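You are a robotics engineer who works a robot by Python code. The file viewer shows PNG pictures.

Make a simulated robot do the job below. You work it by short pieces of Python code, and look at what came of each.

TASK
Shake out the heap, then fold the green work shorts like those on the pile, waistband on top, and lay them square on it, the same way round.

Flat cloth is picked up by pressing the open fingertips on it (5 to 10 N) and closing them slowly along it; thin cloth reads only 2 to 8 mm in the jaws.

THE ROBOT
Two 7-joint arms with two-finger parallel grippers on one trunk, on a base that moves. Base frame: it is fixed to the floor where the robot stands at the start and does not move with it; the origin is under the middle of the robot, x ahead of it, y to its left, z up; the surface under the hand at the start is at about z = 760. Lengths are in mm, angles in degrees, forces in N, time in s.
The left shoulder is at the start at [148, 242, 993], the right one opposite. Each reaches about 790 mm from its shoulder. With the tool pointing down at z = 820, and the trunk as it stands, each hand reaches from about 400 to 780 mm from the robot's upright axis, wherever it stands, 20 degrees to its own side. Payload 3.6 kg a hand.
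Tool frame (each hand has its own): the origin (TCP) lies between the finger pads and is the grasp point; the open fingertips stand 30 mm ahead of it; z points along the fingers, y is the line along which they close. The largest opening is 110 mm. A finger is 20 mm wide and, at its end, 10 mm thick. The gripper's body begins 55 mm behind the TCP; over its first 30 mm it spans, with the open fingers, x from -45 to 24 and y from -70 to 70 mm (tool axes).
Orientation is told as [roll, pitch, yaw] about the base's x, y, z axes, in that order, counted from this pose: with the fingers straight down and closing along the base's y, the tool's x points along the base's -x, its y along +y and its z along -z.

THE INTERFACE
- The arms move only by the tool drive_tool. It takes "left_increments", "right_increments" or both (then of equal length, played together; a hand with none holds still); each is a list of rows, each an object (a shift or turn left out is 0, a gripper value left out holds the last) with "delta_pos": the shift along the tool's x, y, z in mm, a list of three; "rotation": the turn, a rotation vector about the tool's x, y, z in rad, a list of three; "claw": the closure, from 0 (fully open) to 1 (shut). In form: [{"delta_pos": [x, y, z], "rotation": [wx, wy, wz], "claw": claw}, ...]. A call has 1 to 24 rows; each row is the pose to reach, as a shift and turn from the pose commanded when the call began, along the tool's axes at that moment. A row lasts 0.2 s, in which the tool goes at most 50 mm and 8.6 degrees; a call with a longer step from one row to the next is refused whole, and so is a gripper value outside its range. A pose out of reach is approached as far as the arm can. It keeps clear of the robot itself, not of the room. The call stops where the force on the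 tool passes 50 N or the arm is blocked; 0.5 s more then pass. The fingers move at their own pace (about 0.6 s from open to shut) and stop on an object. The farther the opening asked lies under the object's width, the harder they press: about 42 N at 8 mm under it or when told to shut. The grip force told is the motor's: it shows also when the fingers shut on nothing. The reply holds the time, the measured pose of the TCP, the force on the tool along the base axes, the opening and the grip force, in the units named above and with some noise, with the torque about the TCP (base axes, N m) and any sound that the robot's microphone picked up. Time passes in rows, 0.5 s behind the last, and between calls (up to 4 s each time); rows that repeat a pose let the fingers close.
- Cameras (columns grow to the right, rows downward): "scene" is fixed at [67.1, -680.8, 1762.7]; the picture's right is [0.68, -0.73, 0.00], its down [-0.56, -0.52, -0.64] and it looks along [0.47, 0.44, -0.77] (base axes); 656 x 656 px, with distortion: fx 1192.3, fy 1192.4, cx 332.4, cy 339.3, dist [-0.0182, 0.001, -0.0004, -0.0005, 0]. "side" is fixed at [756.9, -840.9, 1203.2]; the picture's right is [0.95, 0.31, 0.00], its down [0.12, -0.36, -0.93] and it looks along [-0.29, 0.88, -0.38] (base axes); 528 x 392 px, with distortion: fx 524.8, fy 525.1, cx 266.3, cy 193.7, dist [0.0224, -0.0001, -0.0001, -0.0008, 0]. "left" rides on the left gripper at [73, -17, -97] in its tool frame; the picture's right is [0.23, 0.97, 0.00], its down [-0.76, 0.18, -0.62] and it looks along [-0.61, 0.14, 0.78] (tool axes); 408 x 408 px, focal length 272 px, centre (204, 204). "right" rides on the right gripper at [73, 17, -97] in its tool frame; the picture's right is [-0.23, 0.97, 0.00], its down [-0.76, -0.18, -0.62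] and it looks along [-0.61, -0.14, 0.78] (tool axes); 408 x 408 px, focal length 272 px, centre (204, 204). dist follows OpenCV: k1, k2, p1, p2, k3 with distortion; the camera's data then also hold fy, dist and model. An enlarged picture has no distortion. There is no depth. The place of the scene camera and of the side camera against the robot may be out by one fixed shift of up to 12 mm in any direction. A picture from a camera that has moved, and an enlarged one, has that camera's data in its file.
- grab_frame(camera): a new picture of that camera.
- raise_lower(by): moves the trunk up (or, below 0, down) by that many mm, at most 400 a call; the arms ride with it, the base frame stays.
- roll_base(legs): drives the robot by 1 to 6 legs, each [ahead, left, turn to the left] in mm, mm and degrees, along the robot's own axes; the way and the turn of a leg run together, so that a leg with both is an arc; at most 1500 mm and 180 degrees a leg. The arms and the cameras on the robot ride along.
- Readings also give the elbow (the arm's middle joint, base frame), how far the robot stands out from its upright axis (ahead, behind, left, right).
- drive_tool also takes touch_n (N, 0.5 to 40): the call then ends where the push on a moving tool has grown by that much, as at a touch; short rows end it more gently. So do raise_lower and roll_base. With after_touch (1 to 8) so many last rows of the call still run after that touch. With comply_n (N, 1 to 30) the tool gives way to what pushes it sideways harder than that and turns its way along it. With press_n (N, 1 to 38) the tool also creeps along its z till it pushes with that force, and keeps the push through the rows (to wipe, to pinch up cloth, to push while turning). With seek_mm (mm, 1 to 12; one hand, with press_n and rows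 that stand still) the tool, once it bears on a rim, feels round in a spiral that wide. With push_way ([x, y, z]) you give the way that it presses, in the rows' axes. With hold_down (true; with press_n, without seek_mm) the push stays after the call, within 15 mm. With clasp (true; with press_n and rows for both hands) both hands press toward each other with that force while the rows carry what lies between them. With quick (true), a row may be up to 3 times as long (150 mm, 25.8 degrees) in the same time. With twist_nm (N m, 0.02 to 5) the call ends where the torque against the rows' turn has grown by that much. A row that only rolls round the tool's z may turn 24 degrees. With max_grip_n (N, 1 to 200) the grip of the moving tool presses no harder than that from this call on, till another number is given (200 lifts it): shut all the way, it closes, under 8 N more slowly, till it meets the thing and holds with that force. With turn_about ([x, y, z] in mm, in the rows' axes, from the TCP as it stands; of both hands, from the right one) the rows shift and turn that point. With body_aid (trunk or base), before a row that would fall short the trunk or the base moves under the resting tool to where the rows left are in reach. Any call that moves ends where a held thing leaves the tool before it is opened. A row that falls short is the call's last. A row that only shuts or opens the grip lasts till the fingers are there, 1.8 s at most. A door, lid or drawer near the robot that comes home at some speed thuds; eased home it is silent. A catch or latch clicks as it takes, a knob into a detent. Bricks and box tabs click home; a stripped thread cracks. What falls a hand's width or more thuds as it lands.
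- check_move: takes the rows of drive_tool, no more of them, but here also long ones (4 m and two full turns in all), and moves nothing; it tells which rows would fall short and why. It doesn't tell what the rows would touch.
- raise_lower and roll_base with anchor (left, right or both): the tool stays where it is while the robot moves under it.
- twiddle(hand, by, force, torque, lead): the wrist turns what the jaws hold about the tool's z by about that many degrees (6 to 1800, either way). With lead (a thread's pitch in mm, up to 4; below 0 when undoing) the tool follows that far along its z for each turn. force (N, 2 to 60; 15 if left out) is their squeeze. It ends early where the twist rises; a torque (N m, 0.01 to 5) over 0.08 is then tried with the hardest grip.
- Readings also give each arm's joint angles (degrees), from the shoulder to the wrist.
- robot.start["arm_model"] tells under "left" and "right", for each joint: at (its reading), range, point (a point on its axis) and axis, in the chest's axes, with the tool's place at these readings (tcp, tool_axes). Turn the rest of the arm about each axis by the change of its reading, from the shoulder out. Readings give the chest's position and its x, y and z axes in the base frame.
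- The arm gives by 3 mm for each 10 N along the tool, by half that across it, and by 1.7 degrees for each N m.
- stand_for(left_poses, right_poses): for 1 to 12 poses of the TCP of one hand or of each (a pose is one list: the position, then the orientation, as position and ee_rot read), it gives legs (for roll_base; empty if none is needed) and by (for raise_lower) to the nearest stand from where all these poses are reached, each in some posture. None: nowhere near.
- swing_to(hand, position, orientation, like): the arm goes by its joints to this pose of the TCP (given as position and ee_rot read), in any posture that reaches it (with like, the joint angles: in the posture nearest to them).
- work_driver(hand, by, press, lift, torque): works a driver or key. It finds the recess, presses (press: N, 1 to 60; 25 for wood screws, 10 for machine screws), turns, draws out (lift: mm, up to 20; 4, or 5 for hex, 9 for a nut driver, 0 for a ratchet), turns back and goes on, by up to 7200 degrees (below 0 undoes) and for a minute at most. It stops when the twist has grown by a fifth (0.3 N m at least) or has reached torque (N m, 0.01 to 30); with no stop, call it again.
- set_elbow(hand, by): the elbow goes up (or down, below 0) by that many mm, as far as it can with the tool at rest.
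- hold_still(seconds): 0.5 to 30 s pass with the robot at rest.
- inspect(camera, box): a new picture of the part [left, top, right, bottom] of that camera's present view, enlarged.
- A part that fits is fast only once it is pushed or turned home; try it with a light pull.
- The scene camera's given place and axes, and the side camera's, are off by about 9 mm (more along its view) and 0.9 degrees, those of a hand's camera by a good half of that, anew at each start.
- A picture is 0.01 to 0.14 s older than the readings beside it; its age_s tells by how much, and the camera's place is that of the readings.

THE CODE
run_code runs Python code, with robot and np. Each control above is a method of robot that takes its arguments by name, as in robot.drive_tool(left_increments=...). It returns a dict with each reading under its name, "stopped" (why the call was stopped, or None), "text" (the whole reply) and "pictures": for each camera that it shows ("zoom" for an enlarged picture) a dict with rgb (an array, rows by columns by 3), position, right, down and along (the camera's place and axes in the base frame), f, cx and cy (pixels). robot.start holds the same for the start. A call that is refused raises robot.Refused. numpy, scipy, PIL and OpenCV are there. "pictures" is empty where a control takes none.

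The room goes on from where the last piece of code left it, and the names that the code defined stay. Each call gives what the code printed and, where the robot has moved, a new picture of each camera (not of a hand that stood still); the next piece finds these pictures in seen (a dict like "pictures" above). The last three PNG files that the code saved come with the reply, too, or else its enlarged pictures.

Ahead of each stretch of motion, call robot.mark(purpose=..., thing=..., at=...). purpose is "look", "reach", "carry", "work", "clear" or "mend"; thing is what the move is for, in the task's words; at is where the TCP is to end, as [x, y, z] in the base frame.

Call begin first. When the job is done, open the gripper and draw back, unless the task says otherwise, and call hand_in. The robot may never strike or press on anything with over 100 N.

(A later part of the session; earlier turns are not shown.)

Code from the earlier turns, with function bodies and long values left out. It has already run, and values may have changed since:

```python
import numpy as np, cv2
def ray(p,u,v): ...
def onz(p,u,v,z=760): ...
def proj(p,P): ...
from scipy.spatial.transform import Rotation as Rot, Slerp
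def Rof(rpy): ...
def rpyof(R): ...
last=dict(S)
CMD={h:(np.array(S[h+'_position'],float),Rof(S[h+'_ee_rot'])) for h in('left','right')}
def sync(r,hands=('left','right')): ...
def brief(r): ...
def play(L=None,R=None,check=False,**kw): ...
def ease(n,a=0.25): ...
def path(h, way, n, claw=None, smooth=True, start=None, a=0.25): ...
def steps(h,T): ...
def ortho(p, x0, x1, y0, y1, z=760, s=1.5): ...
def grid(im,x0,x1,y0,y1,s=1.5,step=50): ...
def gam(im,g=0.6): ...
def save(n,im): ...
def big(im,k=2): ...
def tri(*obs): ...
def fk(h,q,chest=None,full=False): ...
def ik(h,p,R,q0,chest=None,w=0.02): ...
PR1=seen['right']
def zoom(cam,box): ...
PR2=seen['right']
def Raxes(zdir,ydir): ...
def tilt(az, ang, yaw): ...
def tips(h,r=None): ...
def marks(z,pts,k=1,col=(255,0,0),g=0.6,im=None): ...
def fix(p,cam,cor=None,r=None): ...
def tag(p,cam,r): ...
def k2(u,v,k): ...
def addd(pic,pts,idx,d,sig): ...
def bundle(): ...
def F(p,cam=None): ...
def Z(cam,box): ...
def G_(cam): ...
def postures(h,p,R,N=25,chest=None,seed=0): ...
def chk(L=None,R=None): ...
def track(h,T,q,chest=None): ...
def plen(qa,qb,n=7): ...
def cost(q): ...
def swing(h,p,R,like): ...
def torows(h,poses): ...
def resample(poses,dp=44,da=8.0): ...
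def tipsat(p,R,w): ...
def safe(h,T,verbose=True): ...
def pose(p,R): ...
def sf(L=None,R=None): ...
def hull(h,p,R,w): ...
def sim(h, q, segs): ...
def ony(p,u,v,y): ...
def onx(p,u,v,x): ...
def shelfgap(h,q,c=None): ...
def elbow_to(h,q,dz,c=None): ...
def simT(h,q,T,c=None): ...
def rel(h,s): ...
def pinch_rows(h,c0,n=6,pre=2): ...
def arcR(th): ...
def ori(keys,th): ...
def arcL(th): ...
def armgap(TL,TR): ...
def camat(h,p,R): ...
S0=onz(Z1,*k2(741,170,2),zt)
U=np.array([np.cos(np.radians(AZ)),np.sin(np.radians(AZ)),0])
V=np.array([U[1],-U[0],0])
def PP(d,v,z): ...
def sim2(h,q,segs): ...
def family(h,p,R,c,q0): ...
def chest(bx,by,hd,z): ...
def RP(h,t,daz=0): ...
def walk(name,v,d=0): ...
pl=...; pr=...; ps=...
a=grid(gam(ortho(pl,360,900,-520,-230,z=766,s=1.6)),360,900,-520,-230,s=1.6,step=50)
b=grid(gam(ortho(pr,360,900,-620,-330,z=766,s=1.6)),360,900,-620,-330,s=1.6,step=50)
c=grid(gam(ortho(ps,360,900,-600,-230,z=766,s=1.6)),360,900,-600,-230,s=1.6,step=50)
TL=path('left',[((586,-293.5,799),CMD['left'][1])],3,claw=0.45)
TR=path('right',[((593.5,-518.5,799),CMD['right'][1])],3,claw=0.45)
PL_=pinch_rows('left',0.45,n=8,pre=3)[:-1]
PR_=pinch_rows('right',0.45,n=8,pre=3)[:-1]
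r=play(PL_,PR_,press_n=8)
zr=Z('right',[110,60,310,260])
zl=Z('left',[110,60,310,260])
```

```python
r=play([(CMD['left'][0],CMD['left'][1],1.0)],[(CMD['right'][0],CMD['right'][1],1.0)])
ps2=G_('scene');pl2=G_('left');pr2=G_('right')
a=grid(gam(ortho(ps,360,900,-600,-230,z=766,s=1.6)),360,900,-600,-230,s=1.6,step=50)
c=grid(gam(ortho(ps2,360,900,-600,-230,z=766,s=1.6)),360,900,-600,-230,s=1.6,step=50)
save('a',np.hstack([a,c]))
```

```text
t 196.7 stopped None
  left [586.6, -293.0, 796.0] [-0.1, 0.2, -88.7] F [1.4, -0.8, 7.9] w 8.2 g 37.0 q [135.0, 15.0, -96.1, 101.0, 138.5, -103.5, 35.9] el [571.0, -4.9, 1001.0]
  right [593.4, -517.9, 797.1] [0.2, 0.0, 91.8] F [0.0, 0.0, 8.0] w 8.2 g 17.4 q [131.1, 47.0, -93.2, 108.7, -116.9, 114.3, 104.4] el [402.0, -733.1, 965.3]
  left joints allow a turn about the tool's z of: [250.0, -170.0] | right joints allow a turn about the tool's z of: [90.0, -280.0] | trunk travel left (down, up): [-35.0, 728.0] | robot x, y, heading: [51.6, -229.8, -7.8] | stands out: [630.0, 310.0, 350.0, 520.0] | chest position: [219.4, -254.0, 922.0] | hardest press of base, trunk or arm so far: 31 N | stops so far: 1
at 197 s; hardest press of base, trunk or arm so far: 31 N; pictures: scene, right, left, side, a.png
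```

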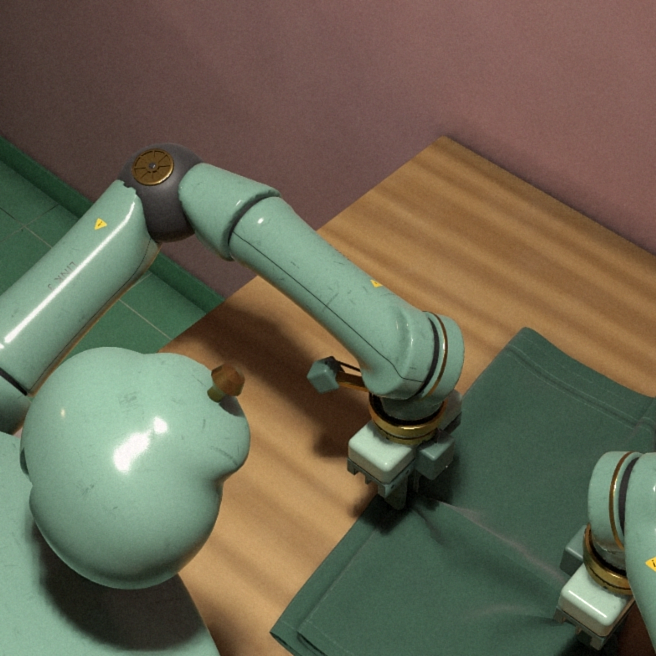

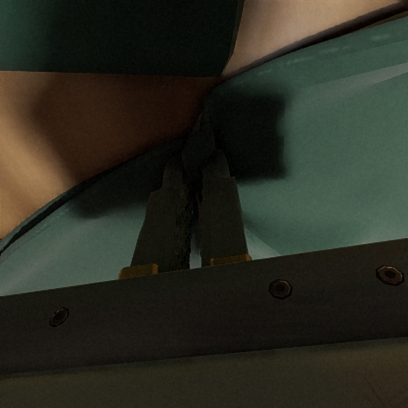

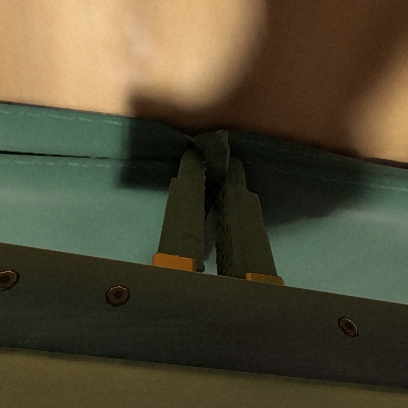

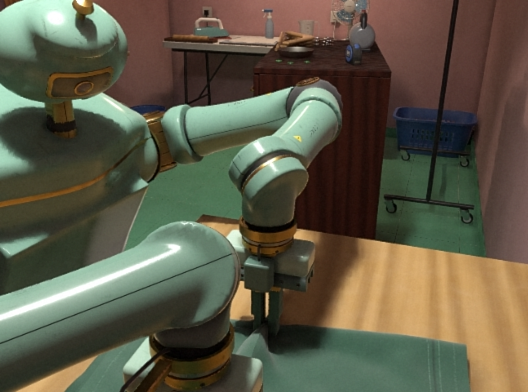

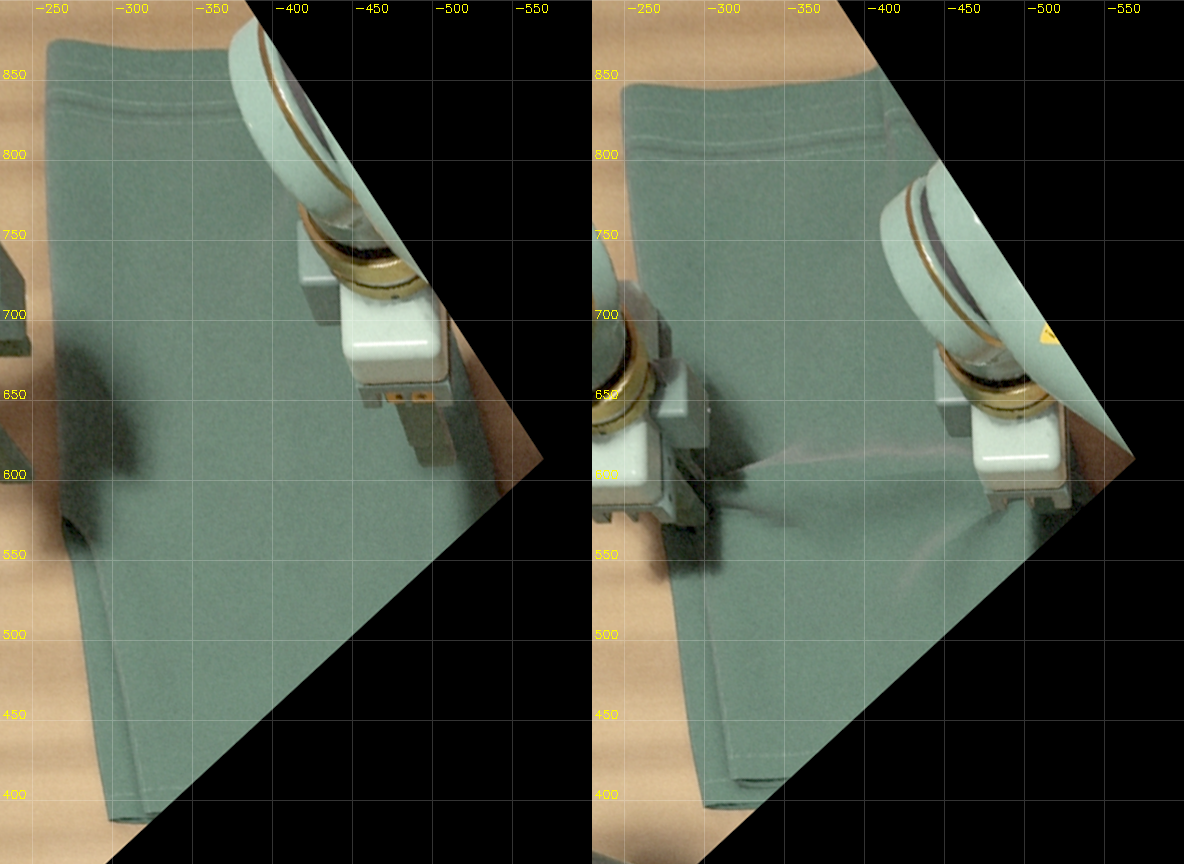

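```python
robot.mark(purpose='work',thing='lift the green work shorts by the cross-fold line',at=[594,-406,860])
TL=path('left',[((587,-293,825),tilt(1.8,3,-88.4)),((592,-293,860),tilt(1.8,10,-88.4))],6,claw=1.0)
TR=path('right',[((593.6,-518,826),tilt(1.8,3,91.8)),((599,-518,860),tilt(1.8,10,91.8))],6,claw=1.0)
assert safe('left',TL) and safe('right',TR) and 'every row' in chk(TL,TR)
r=play(TL,TR)
zr=Z('right',[60,0,360,300]);zl=Z('left',[50,0,350,300])
save('a',np.hstack([big(gam(zl['rgb'],0.5),1.7),big(gam(zr['rgb'],0.5),1.7)]))
zs=Z('scene',[250,380,530,656]);save('b',gam(zs['rgb']))
```

```text
left steps (np.float64(13.9), np.float64(2.4)) elbow zmin 1007.0 end [ 551.   -5. 1049.] wrist zmin 993.0 q end [ 144.   15.  -95.  102.  140. -107.   40.] ik err 0.0 bad []
right steps (np.float64(14.1), np.float64(2.5)) elbow zmin 968.0 end [ 386. -738.  990.] wrist zmin 994.0 q end [ 138.   49.  -89.  111. -118.  115.  105.] ik err 0.0 bad []
t 198.4 stopped None
  left [592.7, -292.9, 856.6] [9.6, 0.1, -88.1] F [0.3, -0.1, -0.8] w 7.5 g 34.1 q [144.4, 14.6, -94.9, 102.3, 139.7, -106.4, 39.8] el [552.1, -4.9, 1049.2]
  right [599.7, -518.1, 857.4] [-10.1, 0.0, 91.7] F [0.3, 0.4, -0.3] w 8.2 g 17.0 q [137.0, 48.9, -88.8, 111.7, -118.7, 115.0, 105.8] el [386.8, -739.1, 988.1]
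  left joints allow a turn about the tool's z of: [250.0, -160.0] | right joints allow a turn about the tool's z of: [90.0, -280.0] | trunk travel left (down, up): [-35.0, 728.0] | robot x, y, heading: [51.6, -229.8, -7.8] | stands out: [630.0, 310.0, 340.0, 520.0] | chest position: [220.7, -254.2, 921.8] | hardest press of base, trunk or arm so far: 31 N | stops so far: 1
at 198 s; hardest press of base, trunk or arm so far: 31 N; pictures: scene, right, left, side, a.png, b.png
```

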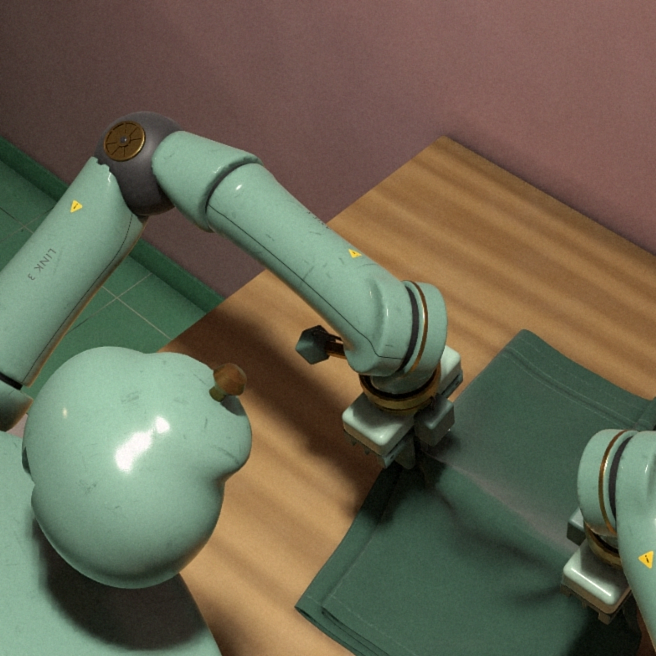

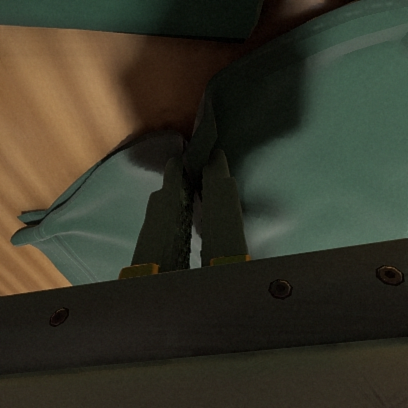

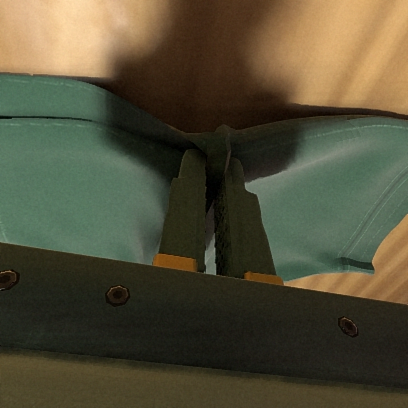

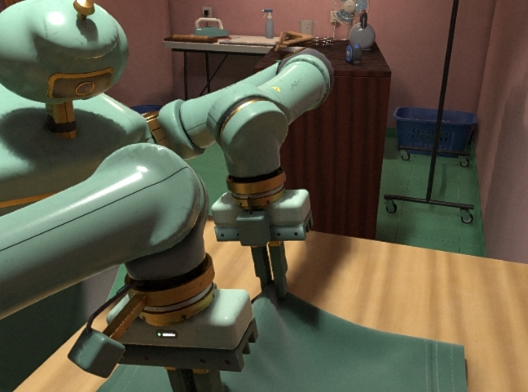

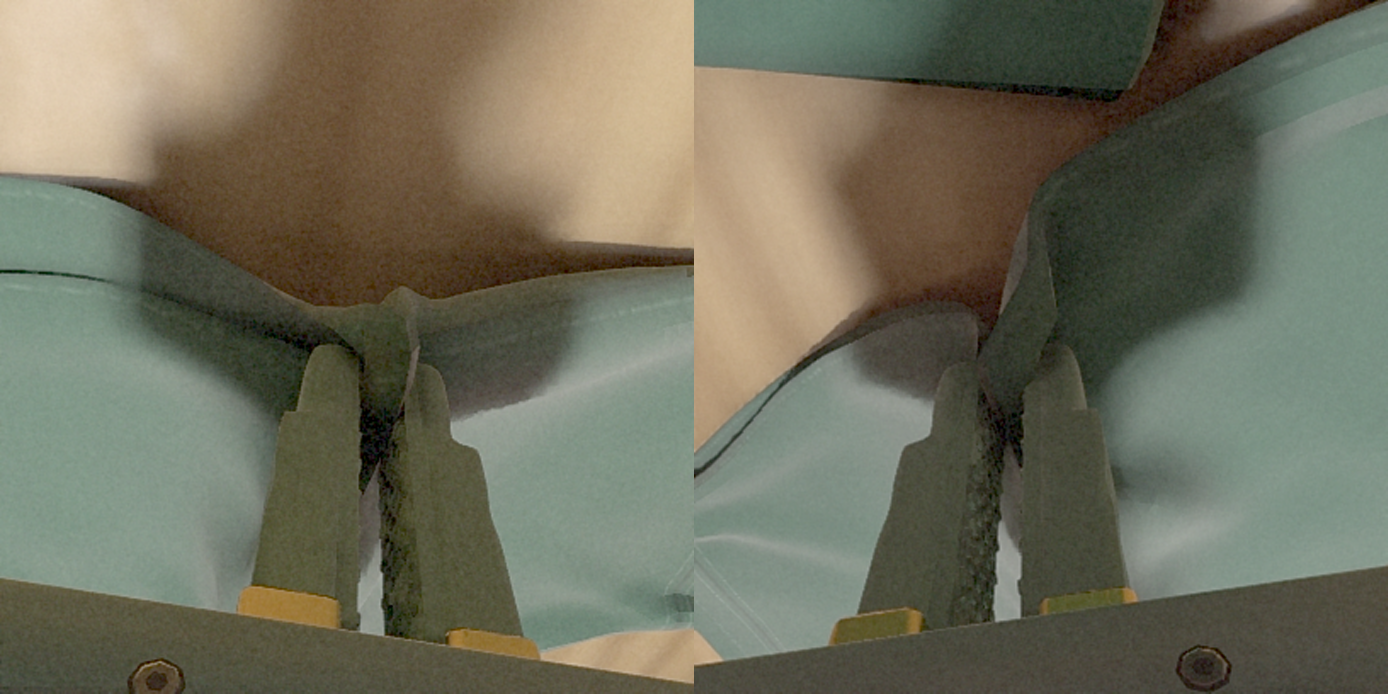

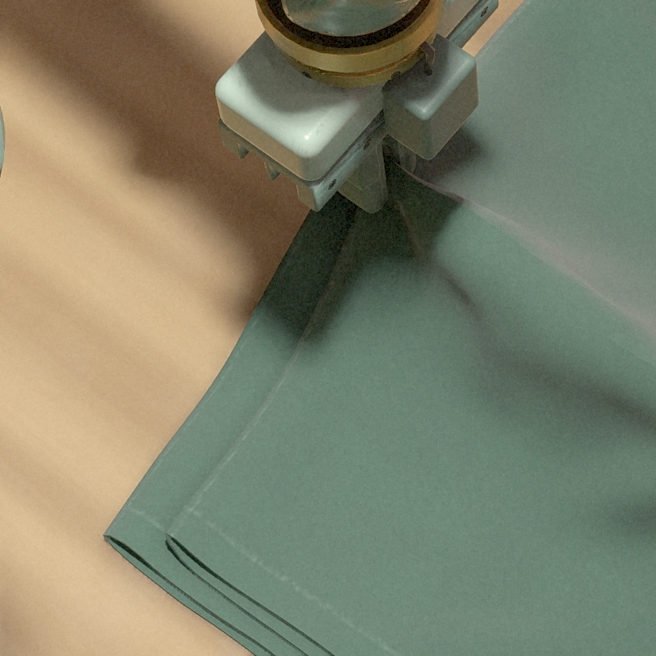

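```python
B0=np.array(last['robot x, y, heading'],float);B1=np.array([65,-295,-25.0])
def rz(a): return Rot.from_euler('z',a,degrees=True).as_matrix()
def pre(p,R,B0=B0,B1=B1):
    M=rz(B0[2]-B1[2]);return M@(np.array(p)-[B1[0],B1[1],0])+[B0[0],B0[1],0],M@R
VL,VR=23,248
print('spacing',np.linalg.norm(CMD['left'][0]-CMD['right'][0]))
pL,QL=pre(PP(215,VL,1095),RP('left',70,-5));pR,QR=pre(PP(215,VR,1095),RP('right',70))
print(pL.round(),pR.round())
wl=[((600,-283,930),tilt(1.8,22,-88.4)),((625,-275,1020),tilt(1.8,42,-88.4)),((690,-282,1083),tilt(1.8,57,-88.4)),(pL,QL)]
wr=[((607,-508,930),tilt(1.8,22,91.8)),((633,-500,1020),tilt(1.8,42,91.8)),((701,-506.8,1083),tilt(3,57,93)),(pR,QR)]
TL=path('left',wl,20,claw=1.0);TR=path('right',wr,20,claw=1.0)
print([round(float(np.linalg.norm(a[0]-b[0])),1) for a,b in zip(TL,TR)])
print([round(float(a[0][2]-b[0][2]),1) for a,b in zip(TL,TR)])
print(safe('left',TL),safe('right',TR),armgap(TL,TR));print(chk(TL,TR))
print([shelfgap('right',q) for q,e in track('right',TR,np.array(last['right_joint angles']))])
```

```text
spacing 225.10886255321003
[ 840. -347. 1095.] [ 858. -571. 1095.]
[225.1, 225.0, 225.0, 225.0, 225.0, 224.9, 225.0, 225.1, 225.3, 225.5, 225.6, 225.6, 225.8, 225.9, 225.8, 225.7, 225.4, 225.2, 225.1, 225.0]
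[-0.1, -0.4, -0.7, -1.1, -1.4, -1.9, -2.2, -2.5, -3.0, -3.2, -2.3, -0.6, -0.4, -0.2, -0.1, -0.1, -0.0, -0.0, -0.0, 0.0]
left steps (np.float64(30.5), np.float64(4.6)) elbow zmin 1055.0 end [ 528. -106. 1068.] wrist zmin 1054.0 q end [148.  -4. -91.  51.  79. -88.   2.] ik err 0.0 bad []
right steps (np.float64(30.8), np.float64(4.7)) elbow zmin 992.0 end [ 449. -668. 1007.] wrist zmin 1054.0 q end [ 136.   31.  -71.   62. -131.   66.   94.] ik err 0.0 bad []
True True [225, 225, 225, 225, 225, 225, 225, 225, 225, 226, 226, 227, 228, 229, 229, 230, 230, 230, 231, 231]
every row is in reach
[176, 174, 172, 170, 167, 164, 163, 162, 162, 166, 172, 177, 183, 190, 196, 204, 211, 216, 220, 222]
at 198 s; hardest press of base, trunk or arm so far: 31 N; pictures: scene, side
```

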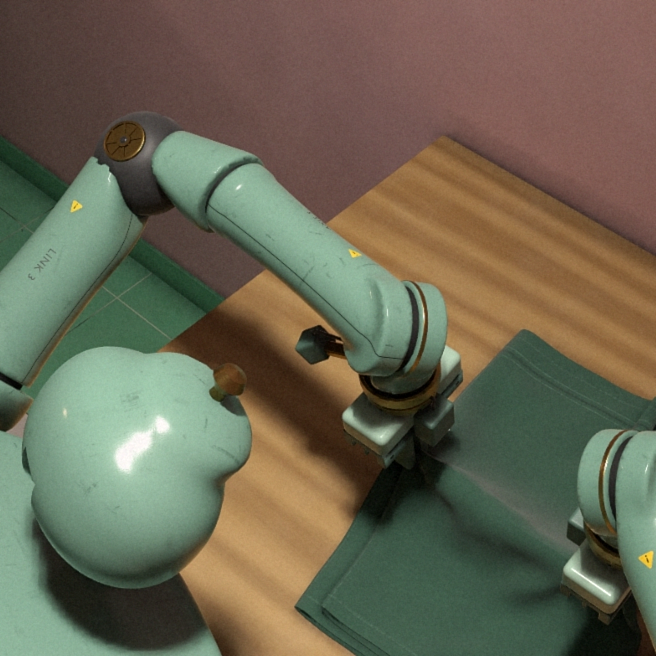

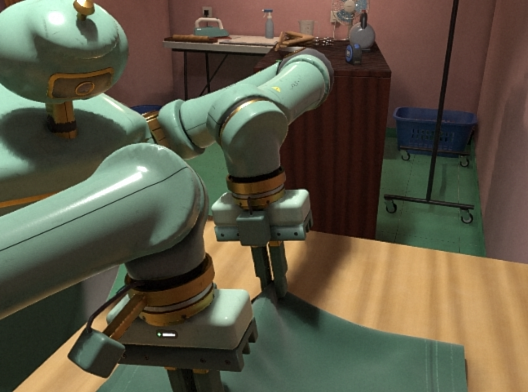

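```python
robot.mark(purpose='work',thing='fold the green work shorts across by lifting them at the fold line',at=[849,-459,1095])
r=play(TL,TR)
```

```text
t 203.3 stopped None
  left [843.0, -345.4, 1089.3] [69.5, -0.2, -89.9] F [0.9, -0.1, -1.2] w 6.8 g 31.6 q [143.3, -4.7, -80.8, 50.5, 71.5, -93.6, 0.5] el [538.0, -109.1, 1047.1]
  right [859.8, -570.5, 1091.3] [-70.0, 0.0, 94.7] F [-0.4, 0.1, -1.2] w 7.1 g 12.9 q [134.9, 30.9, -69.5, 62.8, -132.8, 66.3, 94.3] el [450.1, -667.9, 1003.1]
  left joints allow a turn about the tool's z of: [170.0, -190.0] | right joints allow a turn about the tool's z of: [90.0, -270.0] | trunk travel left (down, up): [-35.0, 728.0] | robot x, y, heading: [51.6, -229.8, -7.8] | stands out: [880.0, 310.0, 300.0, 460.0] | chest position: [221.7, -254.4, 920.0] | hardest press of base, trunk or arm so far: 31 N | stops so far: 1
at 203 s; hardest press of base, trunk or arm so far: 31 N; pictures: scene, right, left, side
```

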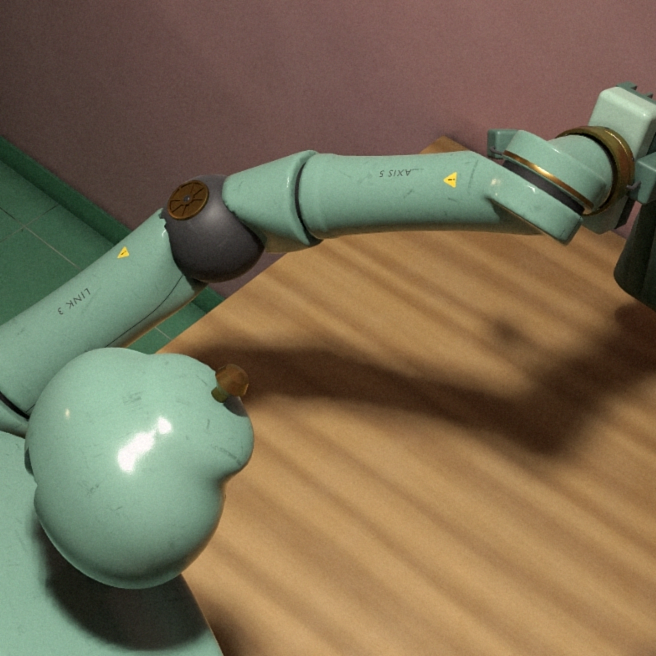

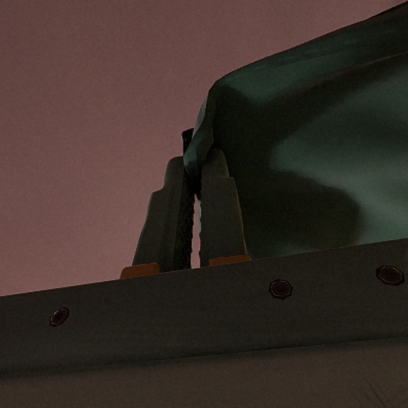

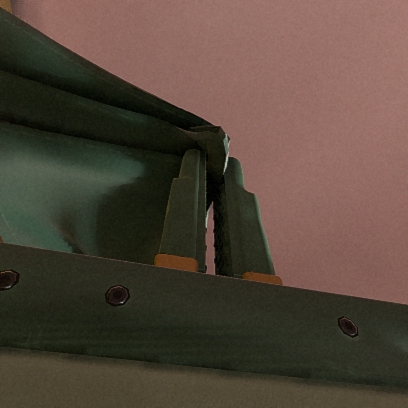

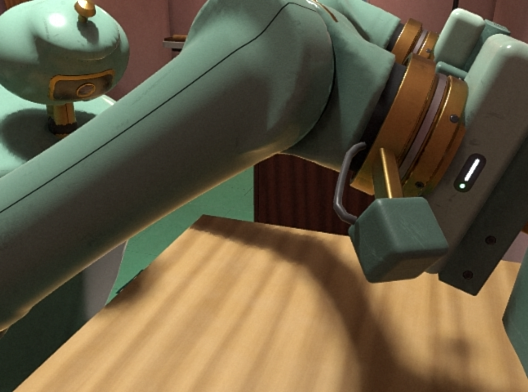

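```python
zd=Z('side',[0,180,240,392]);im=gam(zd['rgb']).copy()
for x,c in((346,(255,0,0)),(316,(255,255,0)),(286,(0,255,255))):
    uv=proj(zd,[[x,y,760] for y in range(-420,-100,20)])
    for u,v in uv: cv2.circle(im,(int(u),int(v)),2,c,-1)
save('a',big(im,2))
```

```text
at 206 s; hardest press of base, trunk or arm so far: 31 N; pictures: a.png
```

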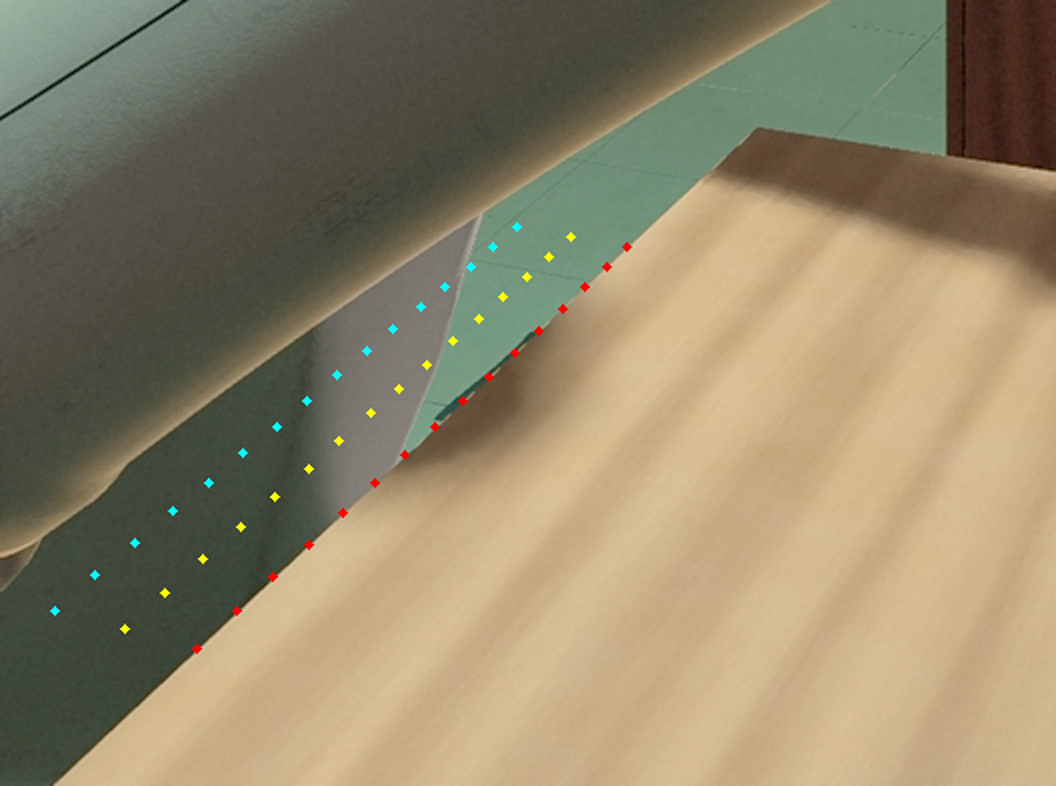

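```python
robot.mark(purpose='carry',thing='green work shorts to the pile',at=[float(x) for x in PP(215,135,1095)])
r=robot.roll_base(legs=[[22,-63,-17.2]]);sync(r);brief(r)
for h in('left','right'):
    X=CMD[h][0]-S0;print(h,'d',round(X@U,1),'v',round(X@V,1),'z',CMD[h][0][2])
print('shelf',shelfgap('right',np.array(last['right_joint angles'])))
```

```text
t 207.3 stopped None
  left [776.3, -641.6, 1089.3] [69.5, -0.2, -107.1] F [1.0, -0.6, -1.3] w 6.8 g 31.5 q [143.3, -4.7, -80.8, 50.5, 71.5, -93.6, 0.7] el [555.0, -325.1, 1047.1]
  right [725.0, -861.1, 1091.5] [-70.0, 0.0, 77.5] F [-0.2, 0.1, -1.3] w 7.1 g 12.9 q [135.0, 31.0, -69.5, 62.9, -132.8, 66.3, 94.2] el [305.1, -833.0, 1002.9]
  trunk travel left (down, up): [-34.0, 729.0] | robot x, y, heading: [55.1, -296.2, -24.9] | stands out: [880.0, 300.0, 300.0, 460.0] | chest position: [209.7, -370.3, 920.0] | hardest press of base, trunk or arm so far: 31 N | stops so far: 1
left d 208.5 v 26.2 z 1089.3
right d 205.9 v 251.6 z 1091.5
shelf 68
at 207 s; hardest press of base, trunk or arm so far: 31 N; pictures: scene, right, left, side
```

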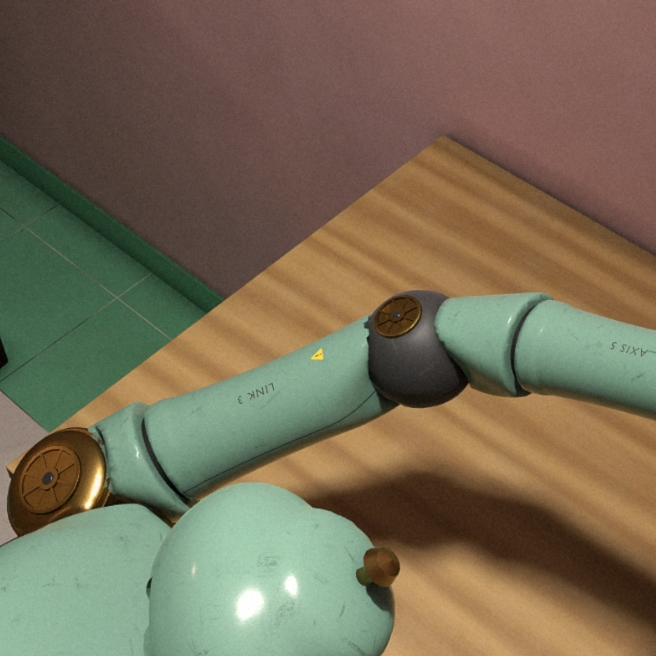

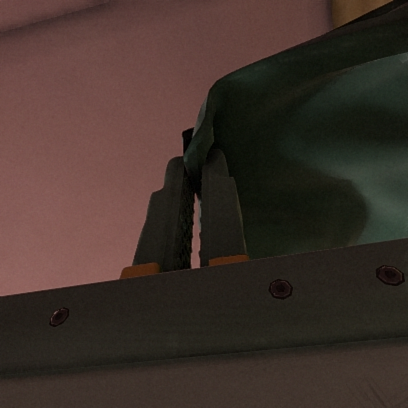

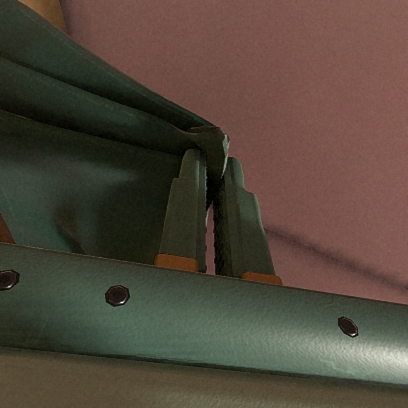

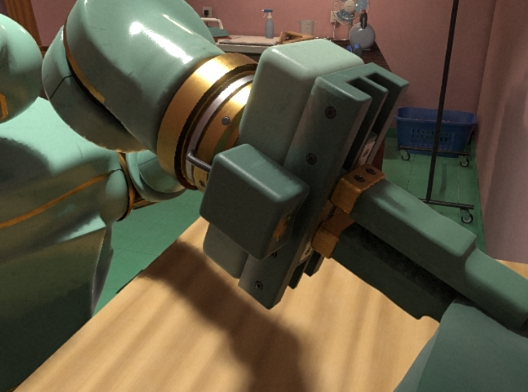

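```python
ims=[]
for p in(pr,pr2,PR1,PR2):
    im=grid(gam(ortho(p,470,900,-930,-520,z=798,s=1.1),0.5),470,900,-930,-520,s=1.1,step=50)
    pts=[PP(0,0,798),PP(272,0,798),PP(272,185,798)];
    for a_,b_ in((PP(0,0,798),PP(272,0,798)),(PP(0,0,798),PP(0,271,798)),(PP(272,0,798),PP(272,190,798))):
        for s in np.linspace(0,1,12):
            X=a_*(1-s)+b_*s;cv2.circle(im,(int(round((-520-X[1])*1.1)),int(round((900-X[0])*1.1))),1,(255,0,0),-1)
    ims.append(im)
save('o',big(np.vstack([np.hstack(ims[:2]),np.hstack(ims[2:])]),1.4))
```

```text
at 207 s; hardest press of base, trunk or arm so far: 31 N; pictures: o.png
```

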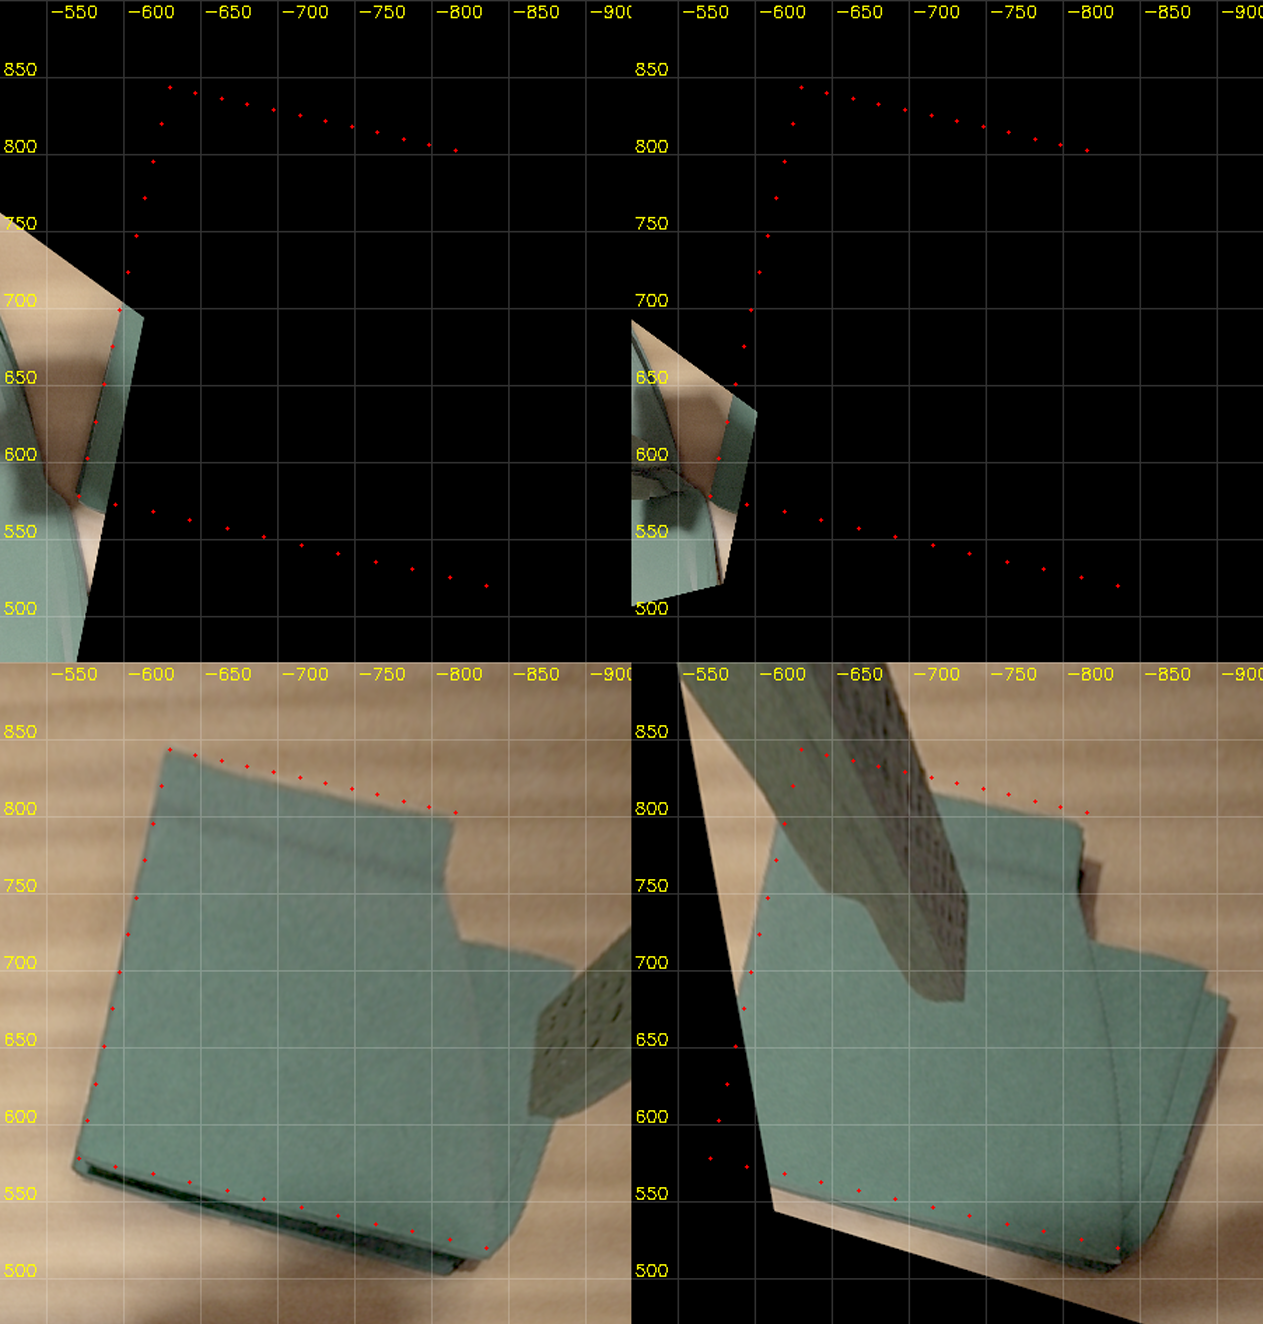

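```python
def drape(h,v,dd):
    dz=-5 if h=='left' else 0
    return [(PP(232+dd,v,1082),RP(h,71,dz)),(PP(238+dd,v,1060),RP(h,71,dz)),(PP(222+dd,v,1036),RP(h,70,dz)),(PP(178+dd,v,993),RP(h,68,dz*0.7)),(PP(118+dd,v,935),RP(h,64,dz*0.3)),
            (PP(58+dd,v,878),RP(h,58)),(PP(20+dd,v,845),RP(h,55)),(PP(-6+dd,v,834),RP(h,54))]
TL=path('left',drape('left',22,2),24,claw=1.0,a=0.2);TR=path('right',drape('right',247.3,-2),24,claw=1.0,a=0.2)
print([round(float(np.linalg.norm(a[0]-b[0])),1) for a,b in zip(TL,TR)])
print([(round(float((a[0]-S0)@U)),round(float(a[0][2])),round(float((b[0]-S0)@U)),round(float(b[0][2]))) for a,b in zip(TL,TR)])
print(safe('left',TL),safe('right',TR),armgap(TL,TR));print(chk(TL,TR))
tr=track('right',TR,np.array(last['right_joint angles']))
print([shelfgap('right',q) for q,e in tr]);print([fk('right',q,full=True)[2][3].round().tolist() for q,e in tr][::3])
print(hull('left',TL[-1][0],TL[-1][1],7),hull('right',TR[-1][0],TR[-1][1],7))
```

```text
[225.4, 225.3, 225.3, 225.3, 225.3, 225.3, 225.3, 225.3, 225.3, 225.3, 225.3, 225.3, 225.3, 225.3, 225.3, 225.3, 225.3, 225.3, 225.3, 225.3, 225.3, 225.3, 225.3, 225.3]
[(215, 1089, 212, 1091), (224, 1087, 221, 1088), (234, 1082, 230, 1082), (239, 1068, 235, 1067), (236, 1050, 232, 1050), (223, 1035, 219, 1035), (210, 1021, 206, 1021), (197, 1008, 192, 1008), (183, 996, 179, 995), (169, 983, 165, 982), (156, 970, 152, 969), (142, 957, 138, 956), (129, 944, 125, 943), (115, 931, 111, 930), (102, 918, 98, 917), (88, 905, 84, 904), (75, 892, 71, 892), (61, 879, 57, 879), (47, 866, 43, 866), (33, 853, 29, 853), (20, 844, 16, 844), (9, 839, 5, 839), (1, 835, -3, 835), (-4, 834, -8, 834)]
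left steps (np.float64(19.9), np.float64(1.4)) elbow zmin 996.0 end [ 577. -323. 1006.] wrist zmin 946.0 q end [ 137.   -3.  -99.  105.  104. -128.   74.] ik err 0.0 bad []
right steps (np.float64(19.8), np.float64(1.4)) elbow zmin 904.0 end [ 113. -909.  904.] wrist zmin 946.0 q end [ 112.   72.  -75.  130. -147.   72.  124.] ik err 0.0 bad []
True True [231, 231, 231, 231, 231, 231, 230, 230, 229, 229, 228, 228, 227, 227, 226, 226, 226, 225, 225, 225, 225, 225, 225, 225]
every row is in reach
[71, 76, 81, 84, 84, 80, 77, 75, 73, 71, 70, 69, 69, 69, 69, 69, 69, 70, 71, 72, 73, 73, 72, 71]
[[311.0, -829.0, 1002.0], [326.0, -822.0, 989.0], [295.0, -853.0, 962.0], [257.0, -877.0, 943.0], [222.0, -893.0, 928.0], [189.0, -902.0, 917.0], [156.0, -908.0, 909.0], [124.0, -910.0, 904.0]]
(np.float64(805.0), np.float64(810.0), np.float64(852.0)) (np.float64(805.0), np.float64(810.0), np.float64(852.0))
at 211 s; hardest press of base, trunk or arm so far: 31 N; pictures: scene, side
```

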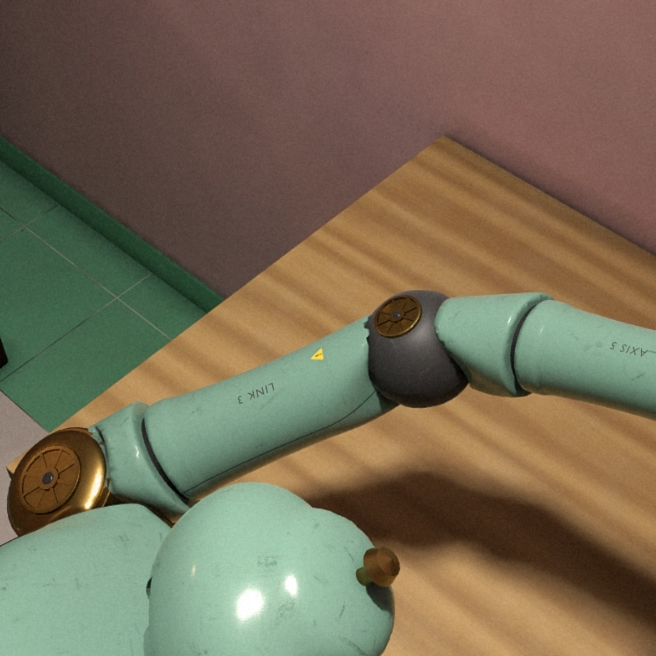

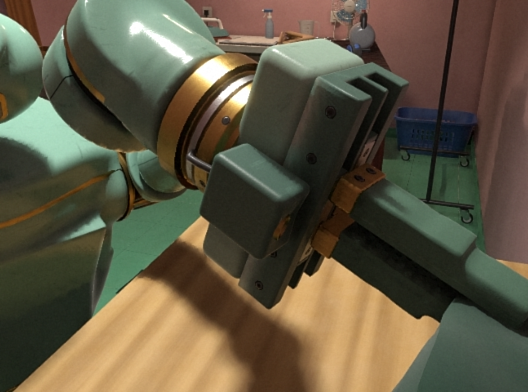

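```python
def d1(h,v,dd): return drape(h,v,dd)[:5]+[(PP(72+dd,v,891),RP(h,59.5))]
TL=path('left',d1('left',22,2),20,claw=1.0,a=0.2);TR=path('right',d1('right',247.3,-2),20,claw=1.0,a=0.2)
assert safe('left',TL) and safe('right',TR) and 'every row' in chk(TL,TR)
robot.mark(purpose='carry',thing='lay the folded green work shorts on the pile',at=[float(x) for x in PP(-6,135,834)])
r=play(TL,TR)
print('shelf',shelfgap('right',np.array(last['right_joint angles'])))
pl=G_('left');pr=G_('right')
def ovl(p,z=798,k=2,g=0.5):
    im=big(gam(p['rgb'],g),k)
    C=[PP(-3,0,z),PP(272,-3,z),PP(267,188,z)];C2=[PP(-3,0,z),PP(-8,272,z),PP(190,340,z)]
    for L_ in(C,C2):
        for a_,b_ in zip(L_[:-1],L_[1:]):
            for s in np.linspace(0,1,14):
                X=a_*(1-s)+b_*s
                if (X-p['position'])@np.array(p['along'])>10:
                    u,v=proj(p,X)[0]*k+(k-1)/2;cv2.circle(im,(int(u),int(v)),2,(255,0,0),-1)
    return im
save('a',np.hstack([ovl(pl),ovl(pr)]))
```

```text
left steps (np.float64(17.9), np.float64(1.3)) elbow zmin 996.0 end [ 592. -304.  996.] wrist zmin 987.0 q end [ 134.    2.  -93.   95.   92. -126.   55.] ik err 0.0 bad []
right steps (np.float64(17.9), np.float64(1.2)) elbow zmin 914.0 end [ 177. -905.  914.] wrist zmin 987.0 q end [ 116.   60.  -73.  114. -146.   71.  119.] ik err 0.0 bad []
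t 215.2 stopped None
  left [645.3, -607.9, 891.0] [59.5, -0.1, -102.6] F [0.9, 0.0, -0.2] w 6.8 g 30.5 q [132.5, 2.0, -91.1, 94.8, 91.4, -127.4, 54.8] el [592.8, -303.0, 990.1]
  right [592.5, -826.8, 891.0] [-59.4, 0.2, 77.5] F [-0.3, 0.1, -0.4] w 7.1 g 12.7 q [115.8, 59.9, -72.7, 114.4, -146.2, 71.6, 118.5] el [176.8, -904.1, 914.1]
  left joints allow a turn about the tool's z of: [220.0, -110.0] | right joints allow a turn about the tool's z of: [80.0, -320.0] | trunk travel left (down, up): [-34.0, 729.0] | robot x, y, heading: [55.2, -296.2, -24.9] | stands out: [740.0, 300.0, 300.0, 570.0] | chest position: [209.1, -369.8, 920.9] | hardest press of base, trunk or arm so far: 31 N | stops so far: 1
shelf 69
at 215 s; hardest press of base, trunk or arm so far: 31 N; pictures: scene, right, left, side, a.png
```

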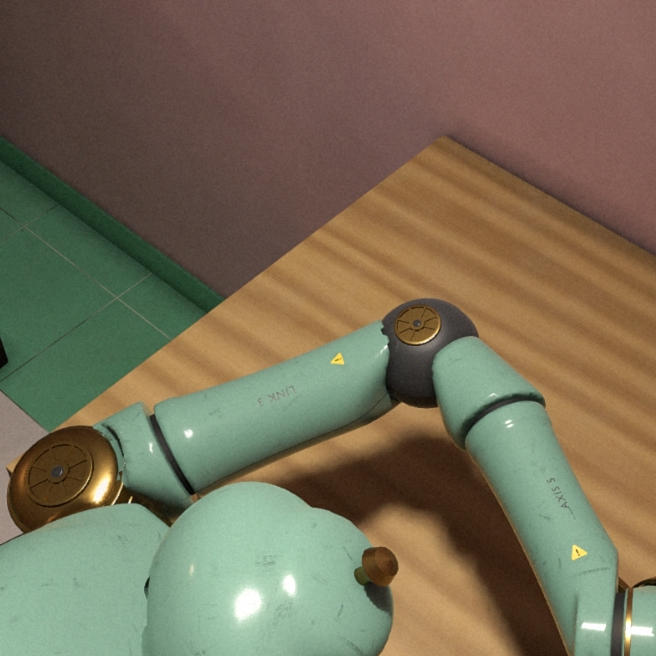

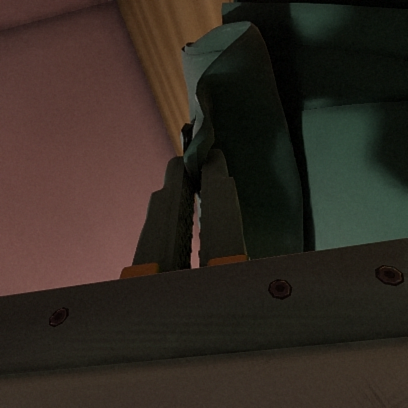

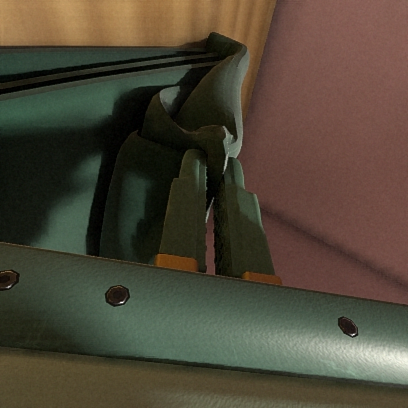

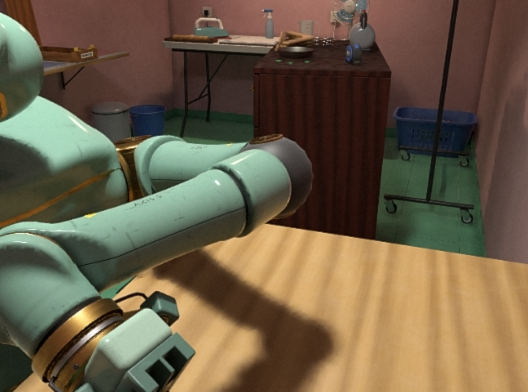

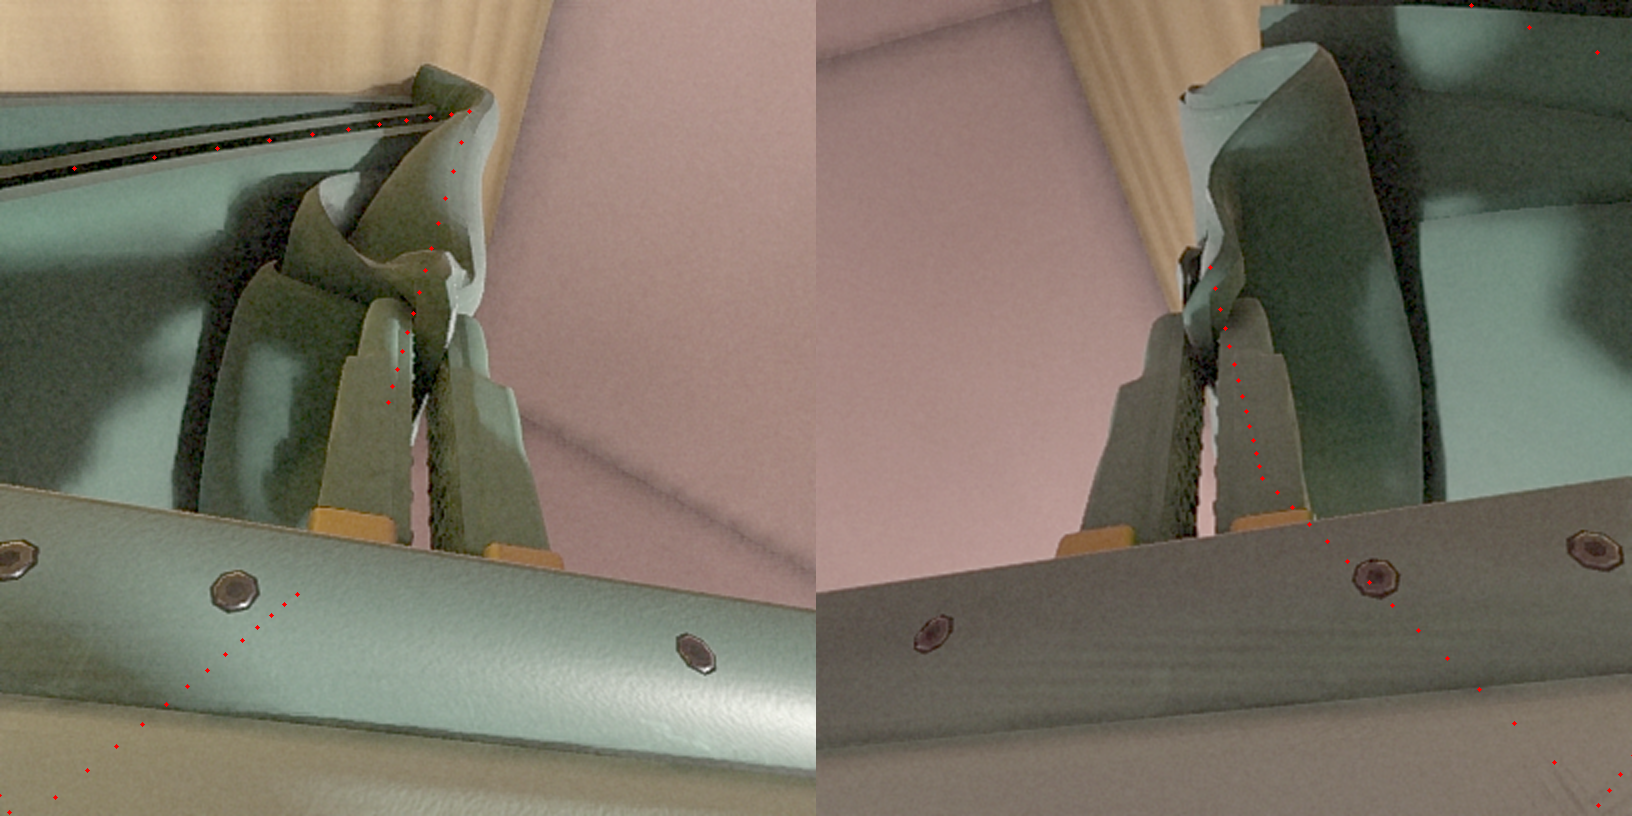

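```python
zl=Z('left',[110,10,290,190]);zr=Z('right',[140,0,320,180])
a=np.rot90(ovl(zl,k=2,g=0.55),1);b=np.rot90(ovl(zr,k=2,g=0.5),-1)
save('a',np.ascontiguousarray(np.hstack([a,b])))
for uv in((213,33),(246,50),(235,55),(163,88),(137,132)):
    for z in(765,785,802):
        X=onz(pl,*uv,z)-S0;print(uv,z,'d',round(X@U),'v',round(X@V),end=' | ')
    print()
```

```text
(213, 33) 765 d 279 v -15 | (213, 33) 785 d 240 v -19 | (213, 33) 802 d 208 v -23 | 
(246, 50) 765 d 384 v 5 | (246, 50) 785 d 332 v -3 | (246, 50) 802 d 288 v -9 | 
(235, 55) 765 d 351 v 10 | (235, 55) 785 d 303 v 2 | (235, 55) 802 d 263 v -5 | 
(163, 88) 765 d 203 v 32 | (163, 88) 785 d 175 v 21 | (163, 88) 802 d 151 v 12 | 
(137, 132) 765 d 171 v 68 | (137, 132) 785 d 147 v 52 | (137, 132) 802 d 126 v 39 |
at 215 s; hardest press of base, trunk or arm so far: 31 N; pictures: a.png
```

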